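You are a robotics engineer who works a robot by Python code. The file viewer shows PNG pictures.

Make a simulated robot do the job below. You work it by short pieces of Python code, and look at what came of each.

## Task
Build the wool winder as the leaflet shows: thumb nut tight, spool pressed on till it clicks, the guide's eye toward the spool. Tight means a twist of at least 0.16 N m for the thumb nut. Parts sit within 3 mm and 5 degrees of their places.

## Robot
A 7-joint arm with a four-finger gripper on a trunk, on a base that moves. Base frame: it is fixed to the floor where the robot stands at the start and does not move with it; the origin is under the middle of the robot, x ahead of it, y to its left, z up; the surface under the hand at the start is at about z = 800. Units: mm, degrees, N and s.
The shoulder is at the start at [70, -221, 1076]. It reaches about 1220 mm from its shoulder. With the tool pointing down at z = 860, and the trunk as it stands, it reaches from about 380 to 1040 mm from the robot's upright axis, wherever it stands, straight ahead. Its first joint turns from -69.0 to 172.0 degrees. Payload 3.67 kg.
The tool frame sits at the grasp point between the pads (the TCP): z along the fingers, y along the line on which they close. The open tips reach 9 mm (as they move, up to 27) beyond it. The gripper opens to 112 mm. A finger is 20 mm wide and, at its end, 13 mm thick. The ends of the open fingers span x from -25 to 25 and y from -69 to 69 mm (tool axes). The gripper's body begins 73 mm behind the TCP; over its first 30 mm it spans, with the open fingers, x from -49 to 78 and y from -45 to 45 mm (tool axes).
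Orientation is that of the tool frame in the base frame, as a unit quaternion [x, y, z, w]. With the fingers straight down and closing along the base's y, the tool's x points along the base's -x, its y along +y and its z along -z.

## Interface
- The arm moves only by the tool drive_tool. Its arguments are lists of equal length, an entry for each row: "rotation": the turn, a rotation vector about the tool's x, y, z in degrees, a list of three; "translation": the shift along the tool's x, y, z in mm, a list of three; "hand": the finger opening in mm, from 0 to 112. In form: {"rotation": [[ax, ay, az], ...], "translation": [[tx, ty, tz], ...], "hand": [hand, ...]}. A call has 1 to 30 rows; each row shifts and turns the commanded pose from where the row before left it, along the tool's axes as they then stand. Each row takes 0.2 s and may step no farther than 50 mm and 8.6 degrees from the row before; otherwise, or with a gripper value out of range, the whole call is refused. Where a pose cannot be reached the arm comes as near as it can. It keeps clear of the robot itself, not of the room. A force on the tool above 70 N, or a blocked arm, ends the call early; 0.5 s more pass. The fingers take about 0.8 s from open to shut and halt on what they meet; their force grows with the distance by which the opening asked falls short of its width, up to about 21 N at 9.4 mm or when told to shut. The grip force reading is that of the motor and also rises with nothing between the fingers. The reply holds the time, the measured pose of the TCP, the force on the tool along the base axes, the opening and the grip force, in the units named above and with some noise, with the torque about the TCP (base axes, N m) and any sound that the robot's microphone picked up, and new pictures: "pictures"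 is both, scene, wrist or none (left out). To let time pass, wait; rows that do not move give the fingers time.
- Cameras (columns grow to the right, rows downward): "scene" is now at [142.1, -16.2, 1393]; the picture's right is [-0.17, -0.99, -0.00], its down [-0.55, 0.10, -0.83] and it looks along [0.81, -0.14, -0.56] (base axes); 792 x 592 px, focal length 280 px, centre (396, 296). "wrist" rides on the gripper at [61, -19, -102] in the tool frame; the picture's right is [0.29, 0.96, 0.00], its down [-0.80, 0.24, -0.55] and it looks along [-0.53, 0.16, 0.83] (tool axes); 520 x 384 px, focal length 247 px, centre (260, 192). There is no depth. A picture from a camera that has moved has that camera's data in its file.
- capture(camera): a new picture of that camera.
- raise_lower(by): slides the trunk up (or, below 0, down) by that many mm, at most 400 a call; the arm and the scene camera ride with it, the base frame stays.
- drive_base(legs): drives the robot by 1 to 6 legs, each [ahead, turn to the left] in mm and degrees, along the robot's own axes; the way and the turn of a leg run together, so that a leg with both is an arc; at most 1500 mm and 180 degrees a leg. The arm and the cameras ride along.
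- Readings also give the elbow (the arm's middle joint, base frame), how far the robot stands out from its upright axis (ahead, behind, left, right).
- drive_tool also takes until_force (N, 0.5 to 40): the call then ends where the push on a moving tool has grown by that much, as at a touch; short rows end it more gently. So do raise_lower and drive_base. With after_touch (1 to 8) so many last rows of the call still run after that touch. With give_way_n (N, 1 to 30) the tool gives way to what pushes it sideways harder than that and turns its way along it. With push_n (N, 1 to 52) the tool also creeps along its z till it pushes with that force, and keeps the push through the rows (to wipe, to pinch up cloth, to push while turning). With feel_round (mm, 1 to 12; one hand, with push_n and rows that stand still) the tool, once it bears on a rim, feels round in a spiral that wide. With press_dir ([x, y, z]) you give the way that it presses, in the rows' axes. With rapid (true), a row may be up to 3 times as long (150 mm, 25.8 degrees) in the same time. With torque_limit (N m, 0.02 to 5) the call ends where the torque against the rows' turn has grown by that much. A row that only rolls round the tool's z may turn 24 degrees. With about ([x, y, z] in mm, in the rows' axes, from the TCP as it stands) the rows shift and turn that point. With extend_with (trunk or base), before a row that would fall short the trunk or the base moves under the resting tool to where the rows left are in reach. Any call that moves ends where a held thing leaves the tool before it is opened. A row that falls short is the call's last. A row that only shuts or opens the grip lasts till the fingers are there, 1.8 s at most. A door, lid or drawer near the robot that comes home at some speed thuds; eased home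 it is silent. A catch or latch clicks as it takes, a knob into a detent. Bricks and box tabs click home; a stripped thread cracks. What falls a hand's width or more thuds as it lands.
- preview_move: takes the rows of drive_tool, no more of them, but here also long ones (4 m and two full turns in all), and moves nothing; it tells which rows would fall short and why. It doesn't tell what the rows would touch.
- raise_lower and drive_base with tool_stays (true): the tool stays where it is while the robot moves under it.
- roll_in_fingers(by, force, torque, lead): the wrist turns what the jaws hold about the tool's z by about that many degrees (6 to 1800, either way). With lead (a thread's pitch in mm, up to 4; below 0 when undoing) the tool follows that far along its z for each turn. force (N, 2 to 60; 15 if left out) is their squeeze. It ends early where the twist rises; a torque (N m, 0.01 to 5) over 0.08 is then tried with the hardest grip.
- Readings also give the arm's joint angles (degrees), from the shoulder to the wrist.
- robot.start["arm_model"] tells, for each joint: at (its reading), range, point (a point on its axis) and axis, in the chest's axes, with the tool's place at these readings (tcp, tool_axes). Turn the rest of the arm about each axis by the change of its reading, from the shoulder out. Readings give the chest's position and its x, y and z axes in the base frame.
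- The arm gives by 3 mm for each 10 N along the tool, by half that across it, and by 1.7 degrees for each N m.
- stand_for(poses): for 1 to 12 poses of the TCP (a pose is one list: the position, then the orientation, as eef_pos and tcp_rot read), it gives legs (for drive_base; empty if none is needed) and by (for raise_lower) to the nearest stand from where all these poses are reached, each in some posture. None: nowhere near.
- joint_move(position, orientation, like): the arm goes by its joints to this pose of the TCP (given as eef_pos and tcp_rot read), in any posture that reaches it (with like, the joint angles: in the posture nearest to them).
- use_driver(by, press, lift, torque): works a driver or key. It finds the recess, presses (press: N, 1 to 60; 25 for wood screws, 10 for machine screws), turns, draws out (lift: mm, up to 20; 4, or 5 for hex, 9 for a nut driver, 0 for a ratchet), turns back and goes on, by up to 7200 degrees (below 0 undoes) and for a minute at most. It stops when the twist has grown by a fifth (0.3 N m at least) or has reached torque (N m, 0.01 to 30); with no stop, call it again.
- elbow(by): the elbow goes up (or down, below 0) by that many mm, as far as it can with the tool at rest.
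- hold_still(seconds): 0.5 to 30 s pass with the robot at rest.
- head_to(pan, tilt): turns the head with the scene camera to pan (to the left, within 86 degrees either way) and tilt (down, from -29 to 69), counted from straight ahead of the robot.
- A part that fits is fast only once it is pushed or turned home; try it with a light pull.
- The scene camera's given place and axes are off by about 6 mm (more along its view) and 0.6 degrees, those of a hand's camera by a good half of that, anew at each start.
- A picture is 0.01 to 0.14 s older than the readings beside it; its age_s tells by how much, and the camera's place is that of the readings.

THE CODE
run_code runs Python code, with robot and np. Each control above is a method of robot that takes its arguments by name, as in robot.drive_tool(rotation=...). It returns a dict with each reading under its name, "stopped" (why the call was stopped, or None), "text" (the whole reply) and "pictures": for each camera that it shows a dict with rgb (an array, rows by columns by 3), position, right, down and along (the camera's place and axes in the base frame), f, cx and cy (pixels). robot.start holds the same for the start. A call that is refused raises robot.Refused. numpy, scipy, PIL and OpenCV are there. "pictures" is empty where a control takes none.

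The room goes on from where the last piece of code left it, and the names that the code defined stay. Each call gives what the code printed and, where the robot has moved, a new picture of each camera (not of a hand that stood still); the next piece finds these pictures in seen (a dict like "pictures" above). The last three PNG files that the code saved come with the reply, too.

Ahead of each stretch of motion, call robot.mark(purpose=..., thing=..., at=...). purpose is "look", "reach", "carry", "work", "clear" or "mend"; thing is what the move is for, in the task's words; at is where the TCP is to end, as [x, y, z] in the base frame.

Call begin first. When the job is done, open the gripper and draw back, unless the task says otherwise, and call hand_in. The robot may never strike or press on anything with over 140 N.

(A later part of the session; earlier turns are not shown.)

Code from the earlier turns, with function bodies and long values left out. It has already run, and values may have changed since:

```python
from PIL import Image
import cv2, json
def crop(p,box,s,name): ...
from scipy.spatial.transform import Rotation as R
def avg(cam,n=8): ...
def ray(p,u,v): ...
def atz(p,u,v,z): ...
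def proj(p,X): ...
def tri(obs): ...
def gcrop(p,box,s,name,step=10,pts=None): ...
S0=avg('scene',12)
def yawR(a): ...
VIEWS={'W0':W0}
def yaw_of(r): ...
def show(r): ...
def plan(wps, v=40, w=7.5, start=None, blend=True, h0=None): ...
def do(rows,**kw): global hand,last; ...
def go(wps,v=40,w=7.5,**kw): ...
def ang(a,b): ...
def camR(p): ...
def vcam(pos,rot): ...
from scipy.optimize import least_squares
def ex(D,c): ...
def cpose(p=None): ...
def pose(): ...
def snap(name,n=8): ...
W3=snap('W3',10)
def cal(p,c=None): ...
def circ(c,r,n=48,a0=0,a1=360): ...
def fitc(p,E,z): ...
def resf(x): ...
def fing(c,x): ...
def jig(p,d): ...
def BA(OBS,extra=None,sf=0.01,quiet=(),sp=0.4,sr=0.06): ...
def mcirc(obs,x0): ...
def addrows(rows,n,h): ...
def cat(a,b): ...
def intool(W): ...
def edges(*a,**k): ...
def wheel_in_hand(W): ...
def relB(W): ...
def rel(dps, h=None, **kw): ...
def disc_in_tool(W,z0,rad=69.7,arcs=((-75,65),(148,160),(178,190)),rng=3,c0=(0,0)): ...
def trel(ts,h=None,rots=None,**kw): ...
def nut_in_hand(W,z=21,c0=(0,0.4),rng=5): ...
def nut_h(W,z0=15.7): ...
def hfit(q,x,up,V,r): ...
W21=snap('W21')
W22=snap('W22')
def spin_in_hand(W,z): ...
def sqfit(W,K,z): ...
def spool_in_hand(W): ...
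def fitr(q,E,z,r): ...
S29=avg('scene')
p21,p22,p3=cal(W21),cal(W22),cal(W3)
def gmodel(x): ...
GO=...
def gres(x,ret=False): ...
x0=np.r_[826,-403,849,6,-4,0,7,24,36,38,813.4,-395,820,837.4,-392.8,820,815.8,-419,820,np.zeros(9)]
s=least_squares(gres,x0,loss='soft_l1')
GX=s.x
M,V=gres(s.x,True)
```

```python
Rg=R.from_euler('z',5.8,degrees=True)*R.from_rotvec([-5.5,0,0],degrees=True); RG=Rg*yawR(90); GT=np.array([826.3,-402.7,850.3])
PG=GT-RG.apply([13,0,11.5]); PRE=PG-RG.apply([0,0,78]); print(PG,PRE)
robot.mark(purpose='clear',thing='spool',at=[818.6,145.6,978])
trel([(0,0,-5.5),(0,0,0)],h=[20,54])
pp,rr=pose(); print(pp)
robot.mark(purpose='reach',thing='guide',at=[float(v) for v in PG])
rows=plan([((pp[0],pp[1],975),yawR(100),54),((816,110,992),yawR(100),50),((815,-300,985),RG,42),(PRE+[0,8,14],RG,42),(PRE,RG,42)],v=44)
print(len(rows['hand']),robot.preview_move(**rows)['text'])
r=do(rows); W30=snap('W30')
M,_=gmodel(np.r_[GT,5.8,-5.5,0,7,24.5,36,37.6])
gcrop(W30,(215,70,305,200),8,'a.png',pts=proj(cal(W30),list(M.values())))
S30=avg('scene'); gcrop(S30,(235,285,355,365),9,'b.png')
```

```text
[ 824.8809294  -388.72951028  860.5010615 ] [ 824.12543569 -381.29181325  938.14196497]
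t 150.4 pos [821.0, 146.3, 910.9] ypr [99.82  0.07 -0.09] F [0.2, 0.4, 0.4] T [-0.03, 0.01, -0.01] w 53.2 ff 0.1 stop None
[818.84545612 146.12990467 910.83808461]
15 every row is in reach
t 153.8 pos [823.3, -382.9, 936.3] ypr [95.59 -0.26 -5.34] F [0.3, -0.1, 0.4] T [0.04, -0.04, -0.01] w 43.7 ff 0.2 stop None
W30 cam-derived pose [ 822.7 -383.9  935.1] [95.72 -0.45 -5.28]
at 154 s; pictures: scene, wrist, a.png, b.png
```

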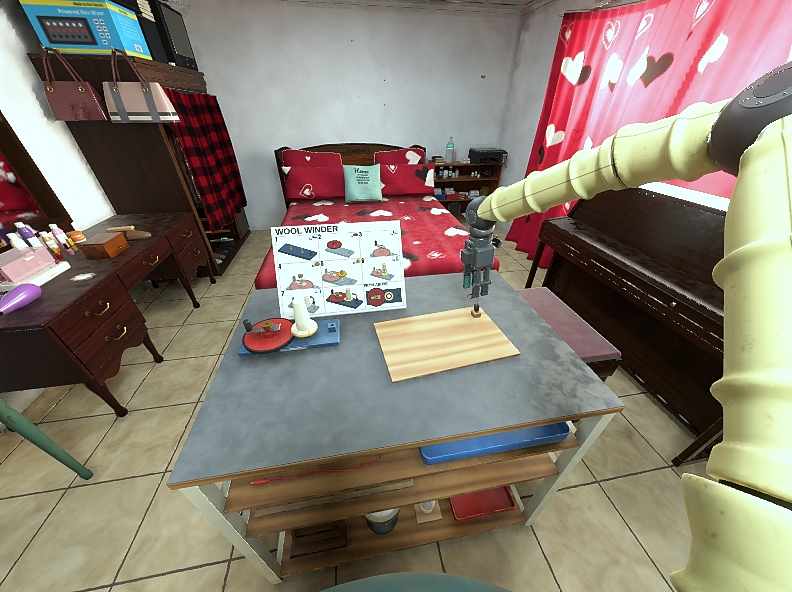

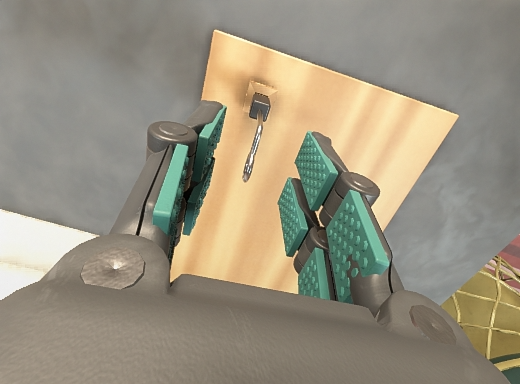

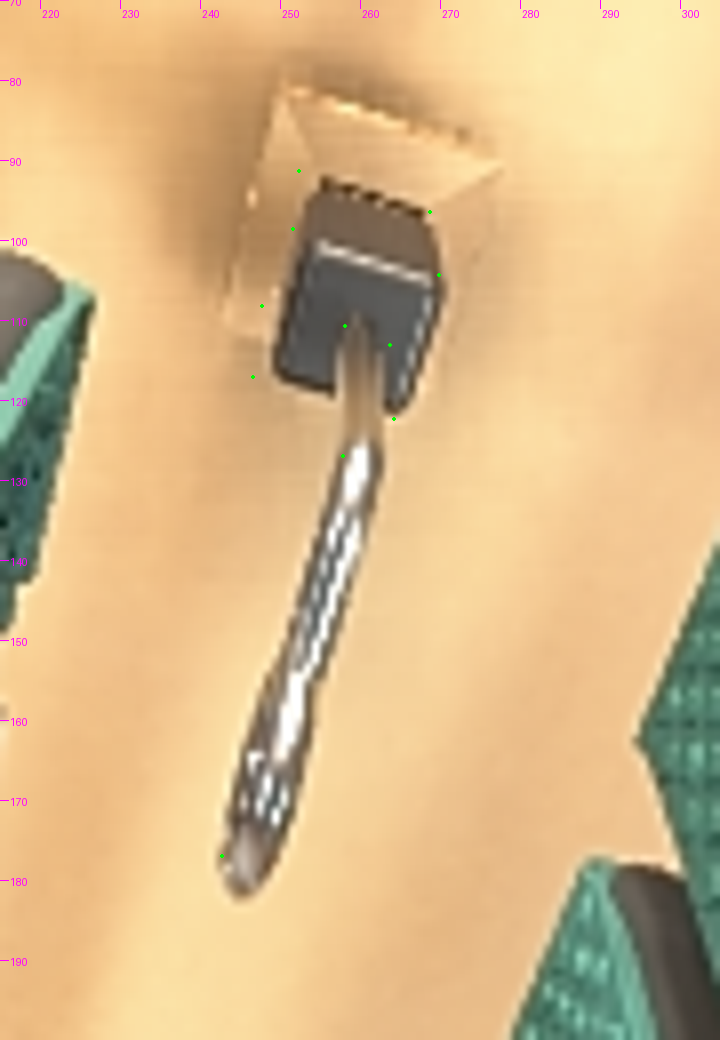

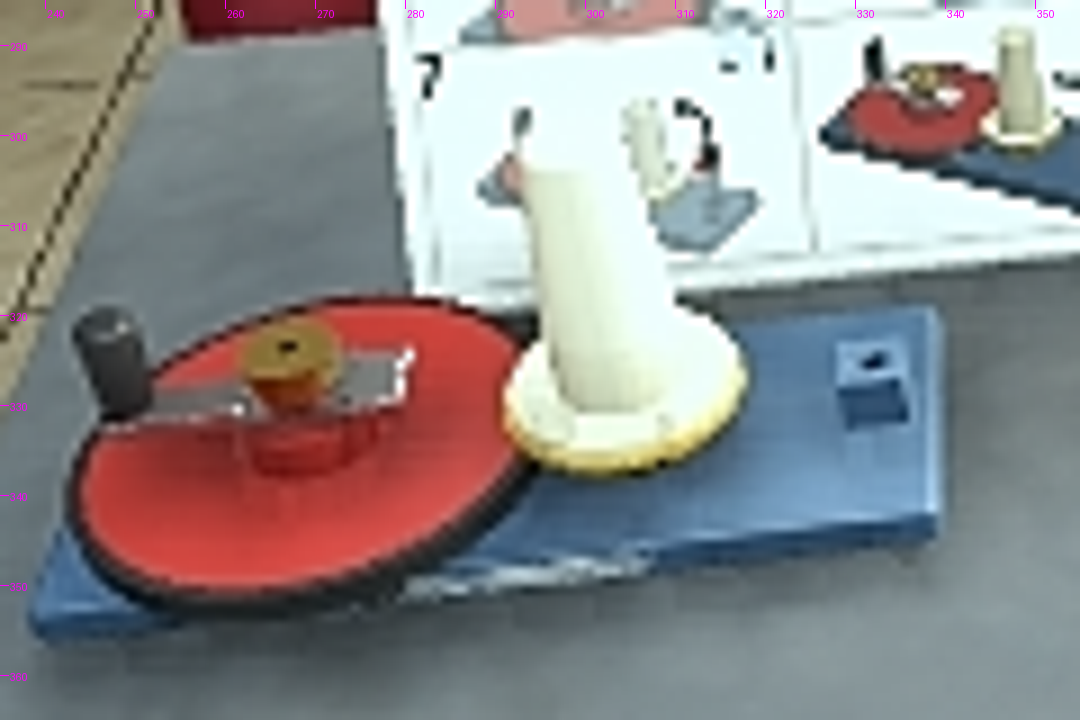

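```python
GO['W30']=dict(tpm=(253.6,99.3),tmm=(270.6,104.6),tmp=(265.4,122.3),tpp=(248.7,117.2),bpm=(254.6,92.8),bmm=(269,97),bend=(259.8,128),tip=(244.6,180))
def gres(x,ret=False):
    M,_=gmodel(x); M.update(h1=x[10:13],h2=x[13:16],h3=x[16:19]); out=list(x[19:]/0.7); V={}
    for j,n in enumerate(GO):
        V[n]=p=cal(jig(VIEWS[n],np.r_[x[19+3*j:22+3*j],0,0,0]))
        for k,uv in GO[n].items(): out+=list((proj(p,M[k])-uv)/(4 if (k=='tip' and n in('W3','W30')) else 0.6))
    return (M,V) if ret else np.array(out)
s=least_squares(gres,np.r_[GX,0,0,0],loss='soft_l1'); print(s.x.round(1)); GX2=s.x
GT=GX2[:3]-GX2[-3:]*0.7; print(GT)
PG=GT-RG.apply([13,0,11]); print(PG); assert np.linalg.norm(PG-[824.9,-388.7,860.5])<4
rows=plan([(PG-RG.apply([0,0,40]),RG,40),(PG,RG,32)],v=20)
r=do(rows); W31=snap('W31')
M,_=gmodel(np.r_[GT,GX2[3:10]])
gcrop(W31,(215,90,305,260),6,'a.png',pts=proj(cal(W31),list(M.values())))
```

```text
[ 825.9 -402.3  851.8    5.7   -5.7    0.     6.7   25.    36.    37.6  813.  -395.3  820.3  836.9 -393.   820.7  815.4 -419.1  820.6   -0.3   -0.9    0.2
   -1.    -0.     0.     0.5    0.1   -0.4    0.6    0.7    0.1]
[ 825.46887329 -402.80118998  851.66299343]
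[ 824.0546456  -388.8783778   861.36635683]
t 155.2 pos [827.4, -386.4, 864.4] ypr [95.67 -0.37 -5.75] F [-0.7, -1.0, -0.6] T [-0.02, 0.0, -0.02] w 33.5 ff 0.0 stop None
W31 cam-derived pose [ 826.2 -387.3  862.3] [95.53 -0.55 -5.87]
at 155 s; pictures: scene, wrist, a.png
```

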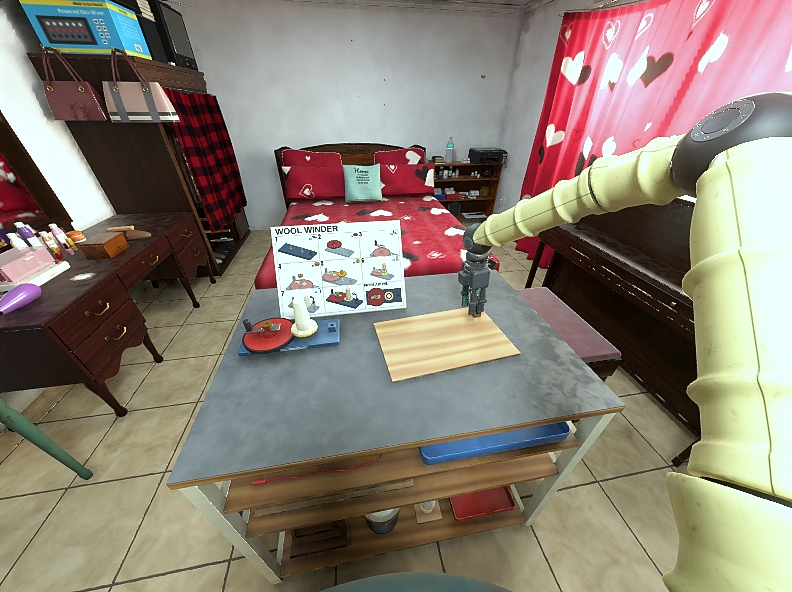

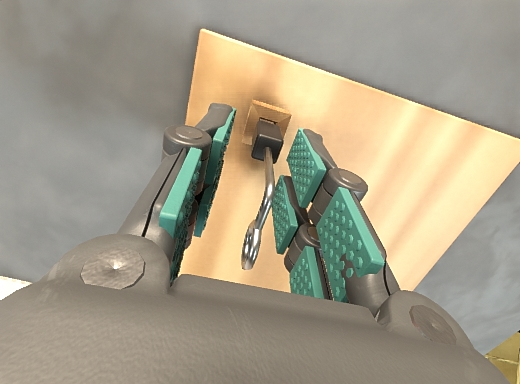

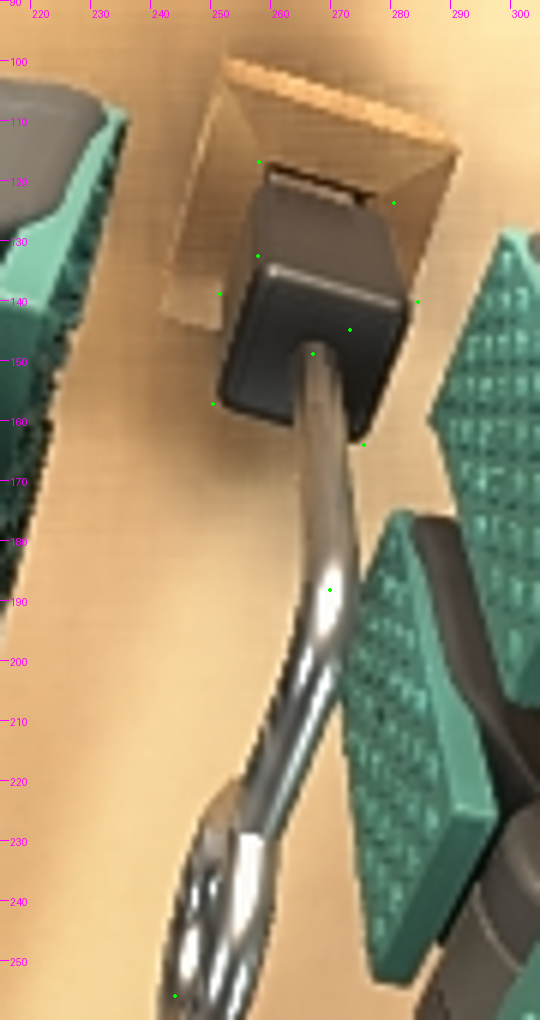

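```python
print(W31['rot'].inv().apply(GT-W31['pos']))
r=trel([(1.2,1.8,1.0),(0,0,0)],h=[28,0])
W32=snap('W32')
gcrop(W32,(225,90,305,280),6,'a.png')
```

```text
[14.20948968  2.22100854 12.14211605]
t 155.8 pos [824.7, -388.8, 862.9] ypr [95.67 -0.37 -5.75] F [-0.3, 0.4, 0.1] T [-0.01, -0.02, 0.02] w 13.7 ff 20.9 stop None
W32 cam-derived pose [ 824.3 -389.3  862.1] [95.48 -0.47 -5.83]
at 156 s; pictures: scene, wrist, a.png
```

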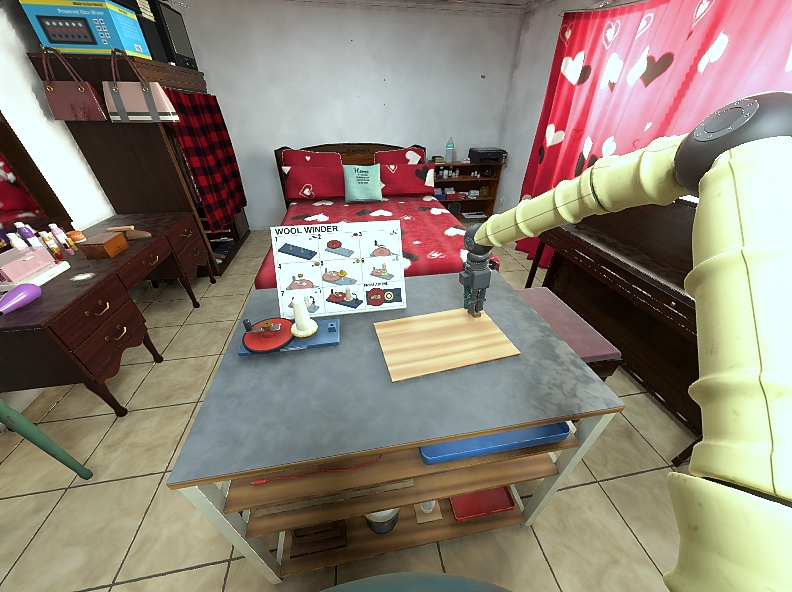

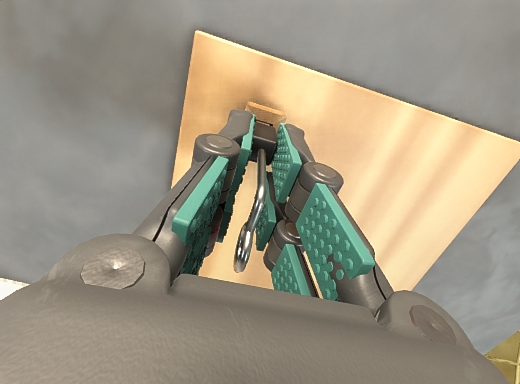

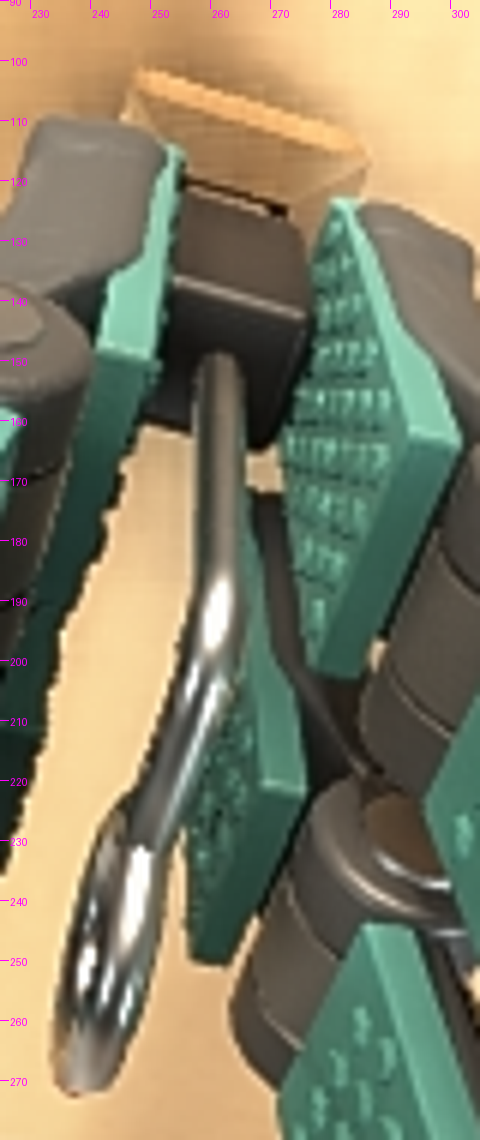

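```python
K=np.array([818.6,66.0]); YK=89.8; tg=K-yawR(YK).apply([12.5,0.2,0])[:2]
robot.mark(purpose='carry',thing='guide',at=[*map(float,tg),872])
pp,rr=pose()
rows=plan([(pp+[0,0.6,12],rr,0),(pp+[0,1.8,36],rr,0),((822,-330,925),yawR(94),0),((819,30,928),yawR(YK),0),((tg[0],tg[1]-3,916),yawR(YK),0),((*tg,904),yawR(YK),0)],v=36)
print(len(rows['hand']),robot.preview_move(**rows)['text']); print(np.round(rows['translation'][:3],1))
a=plan([(pp+[0,1.5,30],rr,0)],v=16); b=plan([((823,-380,912),rr,0),((822,-320,925),yawR(94),0),((819,30,928),yawR(YK),0),((tg[0],tg[1]-3,916),yawR(YK),0),((*tg,904),yawR(YK),0)],v=40,start=(pp+[0,1.5,30],rr))
r=do(cat(a,b)); W33=snap('W33')
gcrop(W33,(230,75,300,175),10,'a.png')
S33=avg('scene'); gcrop(S33,(300,285,355,345),16,'b.png',step=5)
```

```text
16 every row is in reach
[[  0.9  -0.1 -17.3]
 [-12.6  -0.9 -26.9]
 [-30.1  -1.5 -17. ]]
t 159.6 pos [815.2, 79.7, 908.1] ypr [90.08  0.    0.16] F [0.5, -0.3, 0.1] T [0.0, 0.04, -0.03] w 13.7 ff 20.6 stop None
W33 cam-derived pose [816.2  80.1 906.5] [90.01 -0.08  0.2 ]
at 160 s; pictures: scene, wrist, a.png, b.png
```

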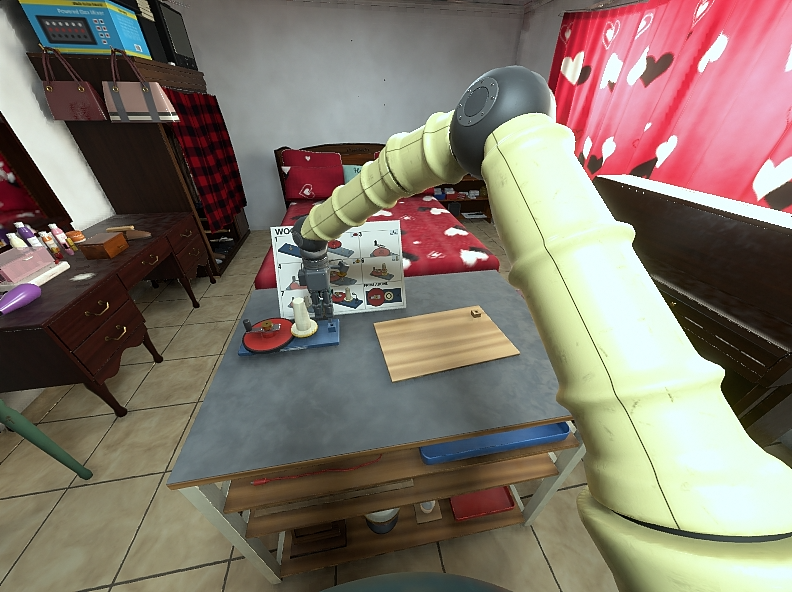

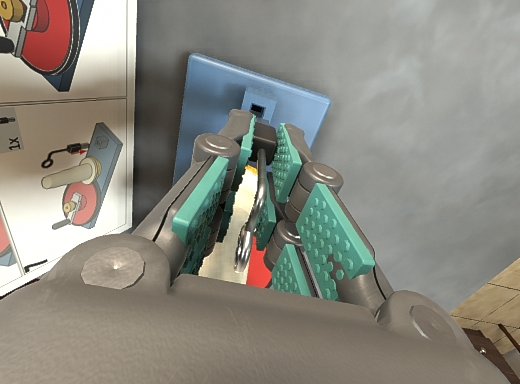

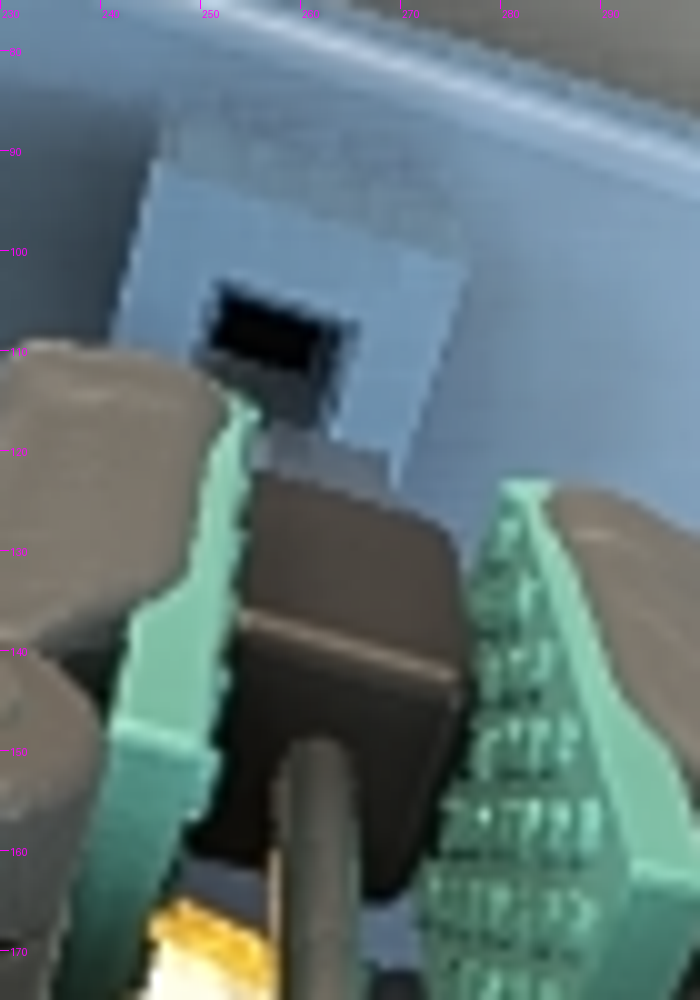

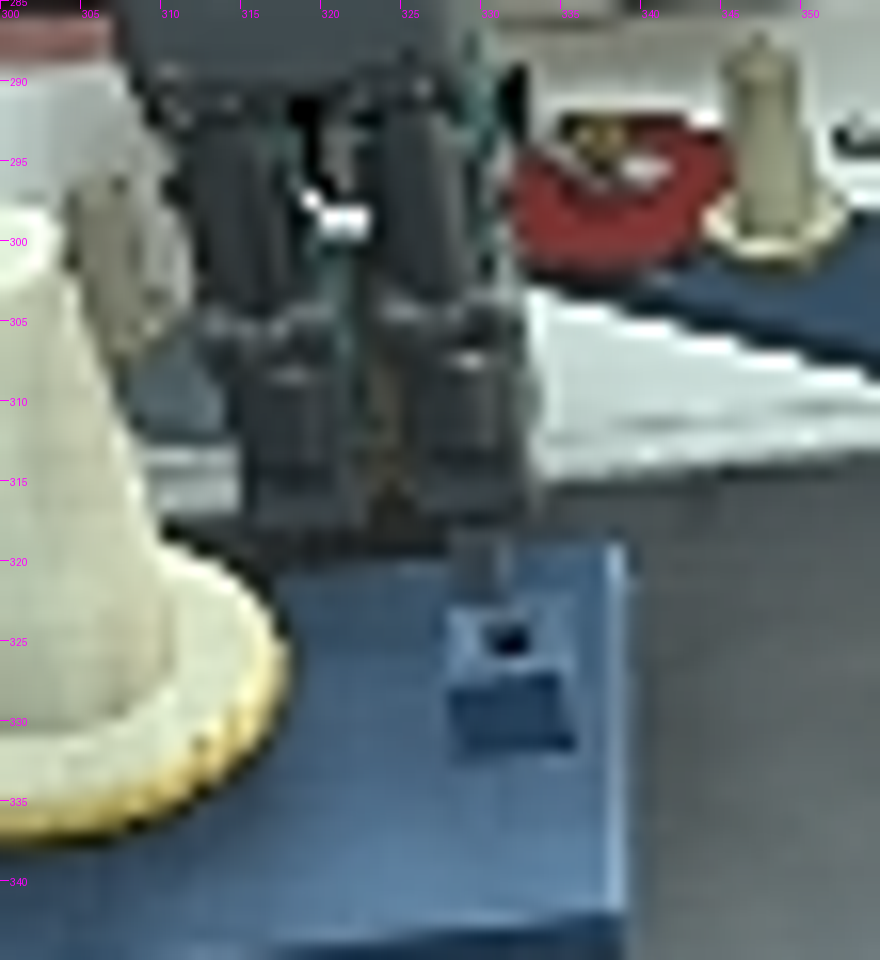

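```python
q=intool(W33); zs=W33['pos'][2]-835.3
a,b=atz(q,245.5,90.3,zs),atz(q,277,101.5,zs); print('socket near edge',a,b,'centre',(a+b)/2-[11,0,0],'hole',atz(q,257.3,111.3,zs),atz(q,251.5,102.5,zs),atz(q,266.4,107.4,zs),'from map',W33['rot'].inv().apply(np.r_[K,835.3]-W33['pos']))
for z in (55,57,59): print('peg',z,atz(q,256,116.6,z).round(1),atz(q,269,120.3,z).round(1))
for z in (10,11.5,13): print('top',z,atz(q,276.6,143,z).round(1),atz(q,269.5,165.7,z).round(1),atz(q,261.8,152,z).round(1))
for z in (35,36.5,38): print('bottom',z,atz(q,266,125.3,z).round(1))
for z in (-23,-24.5,-26): print('bend',z,atz(q,261.3,191,z).round(1))
gcrop(W33,(240,85,285,135),22,'a.png',step=5)
```

```text
socket near edge [ 25.45829652 -14.59413687  71.1857002 ] [24.71149656  7.5072695  71.1857002 ] centre [14.08489654 -3.54343368 71.1857002 ] hole [14.66518436 -3.33097786 71.1857002 ] [19.14156068 -8.72704974 71.1857002 ] [18.96151494  1.85858988 71.1857002 ] from map [14.39396573 -2.27686216 71.13955132]
peg 55 [15.6 -4.4 55. ] [15.7  4.2 55. ]
peg 57 [15.  -4.2 57. ] [15.1  4.5 57. ]
peg 59 [14.4 -4.1 59. ] [14.6  4.7 59. ]
top 10 [19.3  5.2 10. ] [ 6.8  5.7 10. ] [12.8 -0.2 10. ]
top 11.5 [18.8  5.5 11.5] [ 6.1  6.  11.5] [12.2  0.1 11.5]
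top 13 [18.2  5.8 13. ] [ 5.4  6.3 13. ] [11.6  0.3 13. ]
bottom 35 [18.3  0.9 35. ]
bottom 36.5 [17.8  1.1 36.5]
bottom 38 [17.3  1.3 38. ]
bend -23 [ 11.7  -0.3 -23. ]
bend -24.5 [ 12.7  -0.6 -24.5]
bend -26 [ 13.6  -0.9 -26. ]
at 160 s; pictures: a.png
```

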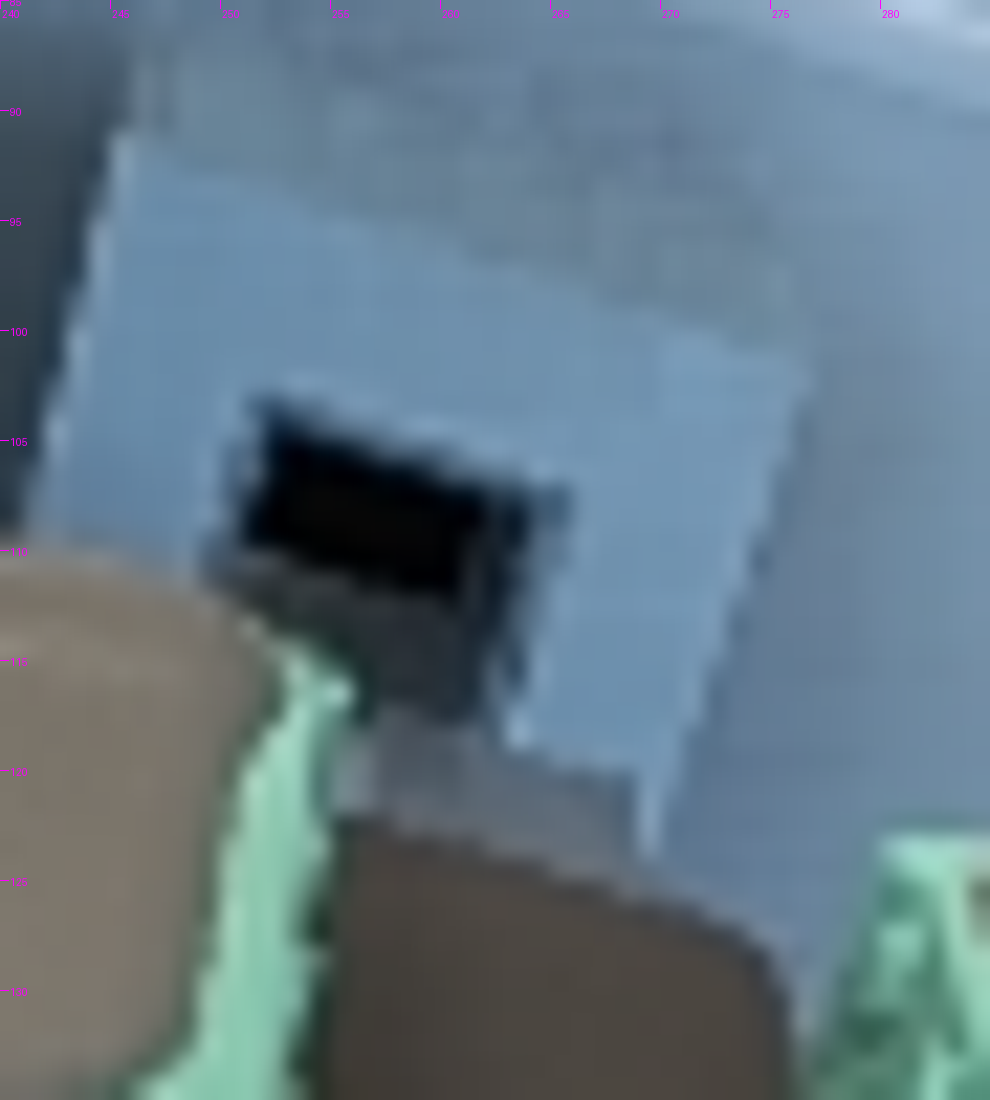

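```python
r=trel([(1.7,-2.2,5.5),(1.0,-1.3,5.5)],rots=[[0,0.4,0],[0,0.4,0]],about=[11.2,0,57])
W34=snap('W34'); q=intool(W34); c0=W34['rot'].inv().apply(np.r_[K,835.3]-W34['pos']); print(c0)
pts=[proj(q,[11.2+a,0.2+b,c0[2]]) for a,b in((11,11),(11,-11),(5.3,5.3),(5.3,-5.3),(11,0),(0,11))]
gcrop(W34,(240,85,290,135),20,'a.png',step=5,pts=pts)
```

```text
t 160.4 pos [818.6, 77.8, 896.6] ypr [90.16 -0.24 -0.57] F [0.4, -0.3, 0.2] T [0.0, 0.03, 0.04] w 13.7 ff 20.9 stop None
W34 cam-derived pose [817.   76.4 895.7] [90.12 -0.29 -0.74]
[ 9.64605296 -1.28516311 60.559179  ]
at 160 s; pictures: scene, wrist, a.png
```

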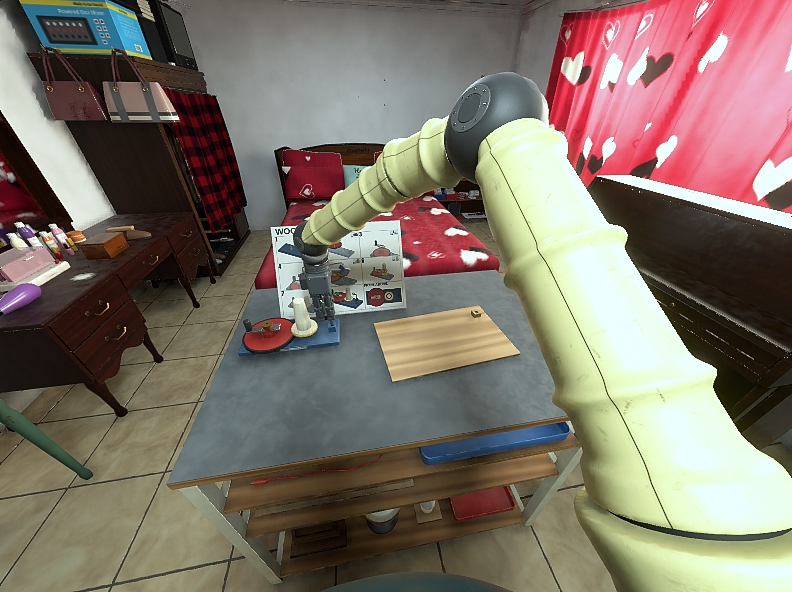

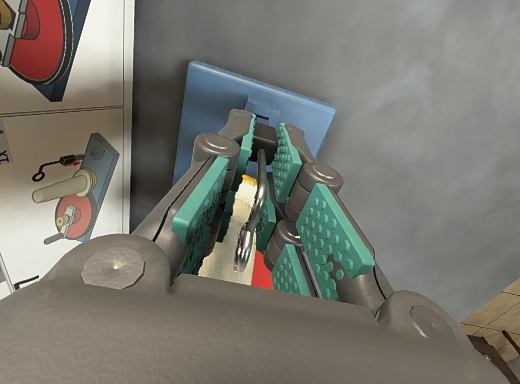

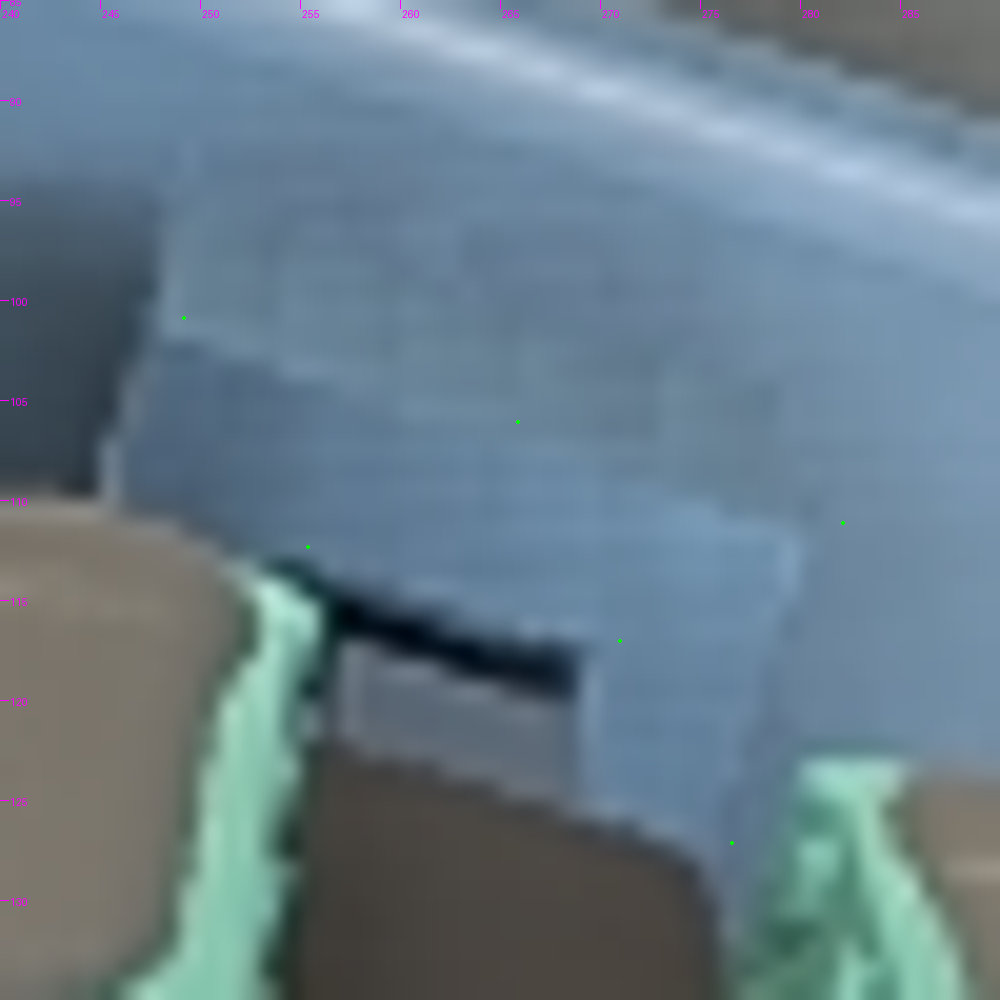

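```python
dw=W34['rot'].apply([-0.5,-0.8,0])
r=rel([(dw[0],dw[1],-1)]+[(0,0,-2)]*3+[(0,0,-3)]*7,until_force=5); print(r['text'][-220:])
W35=snap('W35'); q=intool(W35); c0=W35['rot'].inv().apply(np.r_[K,835.3]-W35['pos']); print(c0)
pts=[proj(q,[11.2+a,0.2+b,c0[2]]) for a,b in((11,11),(11,-11),(5.3,5.3),(5.3,-5.3),(11,0),(0,11))]
gcrop(W35,(235,85,295,175),11,'a.png',step=5,pts=pts)
S35=avg('scene'); gcrop(S35,(285,280,355,345),14,'b.png',step=5)
```

```text
t 163.1 pos [820.6, 78.1, 873.6] ypr [90.16 -0.24 -0.4 ] F [-0.2, 2.1, 1.6] T [0.07, 0.03, -0.03] w 13.7 ff 20.5 stop stopped in row 11: the force on the tool changed by as much as was asked; the commanded pose now lies on the row's line, as far along as the tool got
01], [0.0, 1.0, 0.0], [0.0001, 0.0, 1.0]]
head pan, tilt: [-9.9, 34.2]
stopped in row 11: the force on the tool changed by as much as was asked; the commanded pose now lies on the row's line, as far along as the tool got
W35 cam-derived pose [819.4  76.4 872.5] [90.15 -0.34 -0.62]
[10.0293036   1.09484194 37.33737989]
at 163 s; pictures: scene, wrist, a.png, b.png
```

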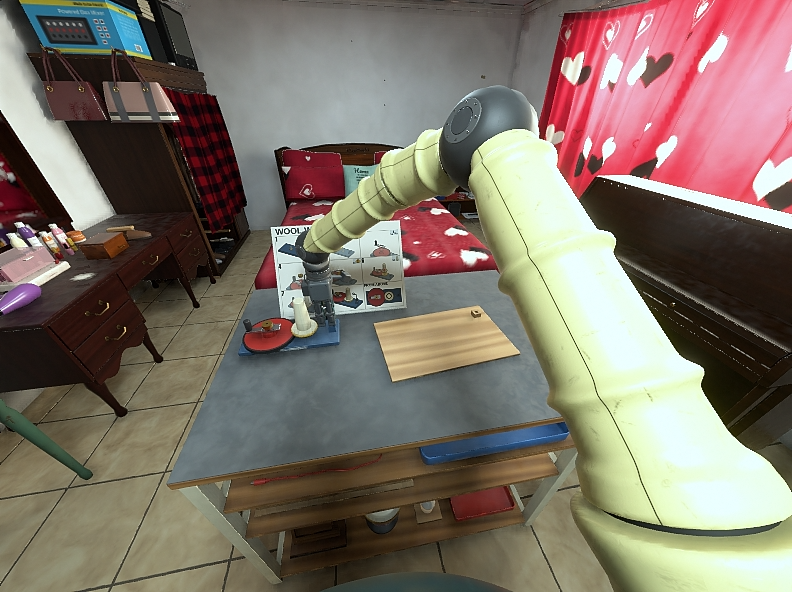

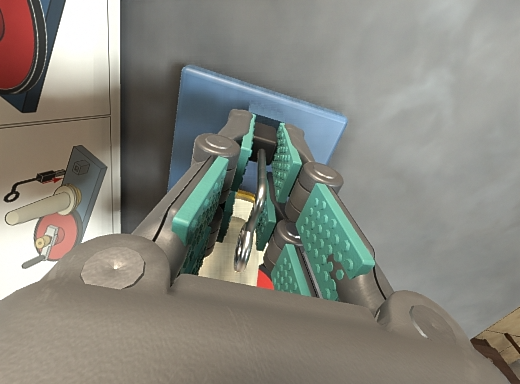

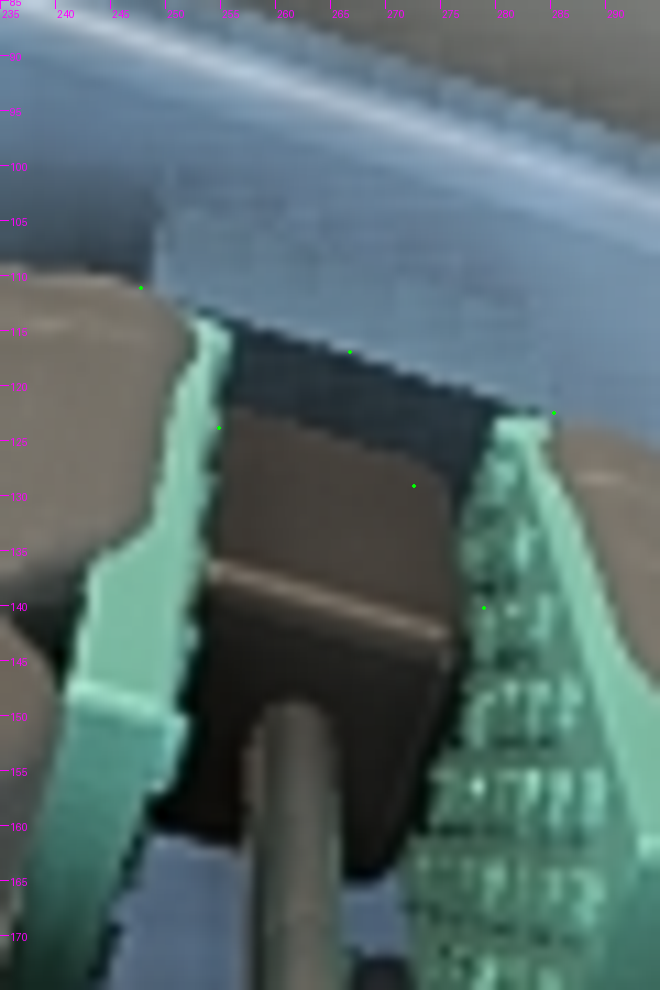

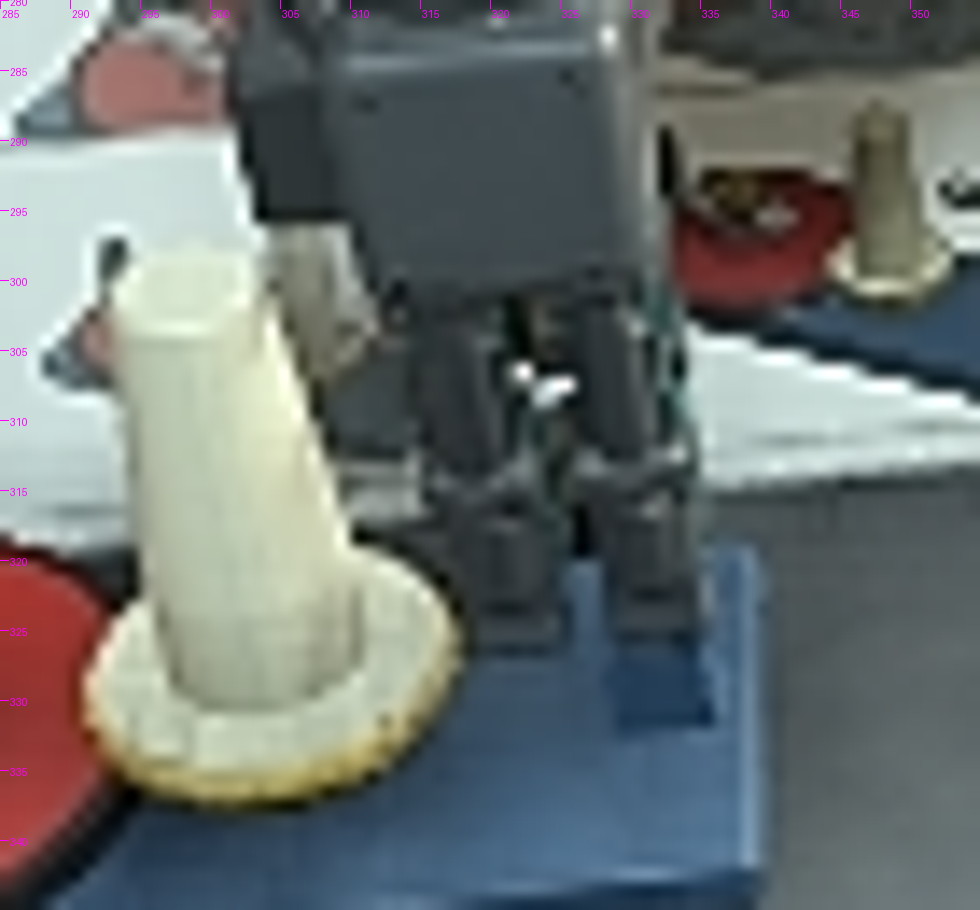

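```python
robot.mark(purpose='work',thing='guide',at=[819,77,872])
r=rel([(0,0.15,-2),(0,0.15,-2),(0,0,-1.5)],until_force=16); print(r['text'][-150:])
W36=snap('W36')
g=lambda W:cv2.cvtColor(W['rgb'],cv2.COLOR_RGB2GRAY).astype(np.float32)
print('leaflet shift px',cv2.phaseCorrelate(g(W35)[140:250,0:110],g(W36)[140:250,0:110]),'guide in hand',cv2.phaseCorrelate(g(W35)[130:275,235:275],g(W36)[130:275,235:275]))
X=atz(cal(W35),50,190,850); print('px per mm down',proj(cal(W35),X+[0,0,1])-proj(cal(W35),X))
```

```text
t 163.9 pos [820.5, 78.1, 873.5] ypr [90.16 -0.41 -0.57] F [-0.4, 3.5, 11.2] T [0.0, 0.03, -0.01] w 13.7 ff 21.3 stop None
 300.0]
chest position: [0.3, -0.1, 1079.6]
chest axes: [[1.0, 0.0001, 0.0006], [-0.0001, 1.0, 0.0], [-0.0006, 0.0, 1.0]]
head pan, tilt: [-9.9, 34.2]
W36 cam-derived pose [818.8  76.8 874.3] [90.15 -0.46 -0.54]
leaflet shift px ((0.013510654728953853, -0.18011327386723508), 1.0122609355714587) guide in hand ((-0.03501070847524801, 0.04288219797824411), 0.981723896185557)
px per mm down [-1.20918071  0.90574251]
at 164 s; pictures: scene, wrist
```

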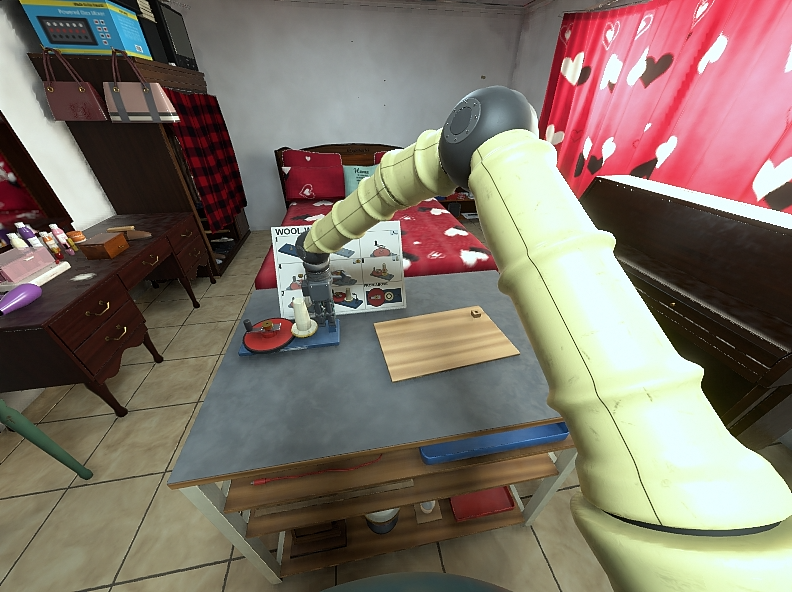

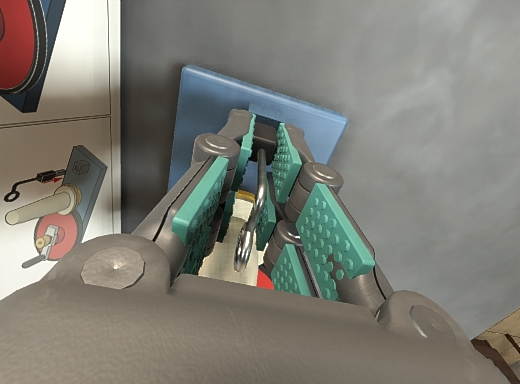

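```python
robot.mark(purpose='clear',thing='guide',at=[785,85,1005])
r=trel([(0,0,-3),(0,0,-2.2),(0,0,0)],h=[0,0,44])
pp,rr=pose()
rows=plan([((pp[0],pp[1]-2,955),yawR(90),46),((785,85,1005),yawR(75),100)],v=30)
r=do(rows); W37=snap('W37',12); S37=avg('scene',12)
gcrop(W37,(150,20,370,270),4.5,'a.png'); gcrop(S37,(230,285,355,365),9,'b.png')
a=np.abs(S37['rgb'].astype(float)/S37['rgb'][400:440,250:500].mean()-S0['rgb']/S0['rgb'][400:440,250:500].mean()).mean(2); Image.fromarray(np.clip(a[200:500,150:640]*200,0,255).astype(np.uint8)).resize((980,600)).save('c.png')
```

```text
t 165.0 pos [820.8, 77.6, 873.3] ypr [90.   -0.32 -0.49] F [-0.2, 0.4, -0.3] T [0.01, 0.01, 0.0] w 44.4 ff 0.0 stop None
t 166.6 pos [785.4, 86.5, 1005.7] ypr [75.3   0.09 -0.07] F [-0.5, -0.3, 0.4] T [-0.02, -0.03, 0.0] w 100.4 ff 0.2 stop None
W37 cam-derived pose [ 784.2   86.2 1004.5] [75.07  0.03 -0.08]
at 167 s; pictures: scene, wrist, a.png, b.png, c.png
```

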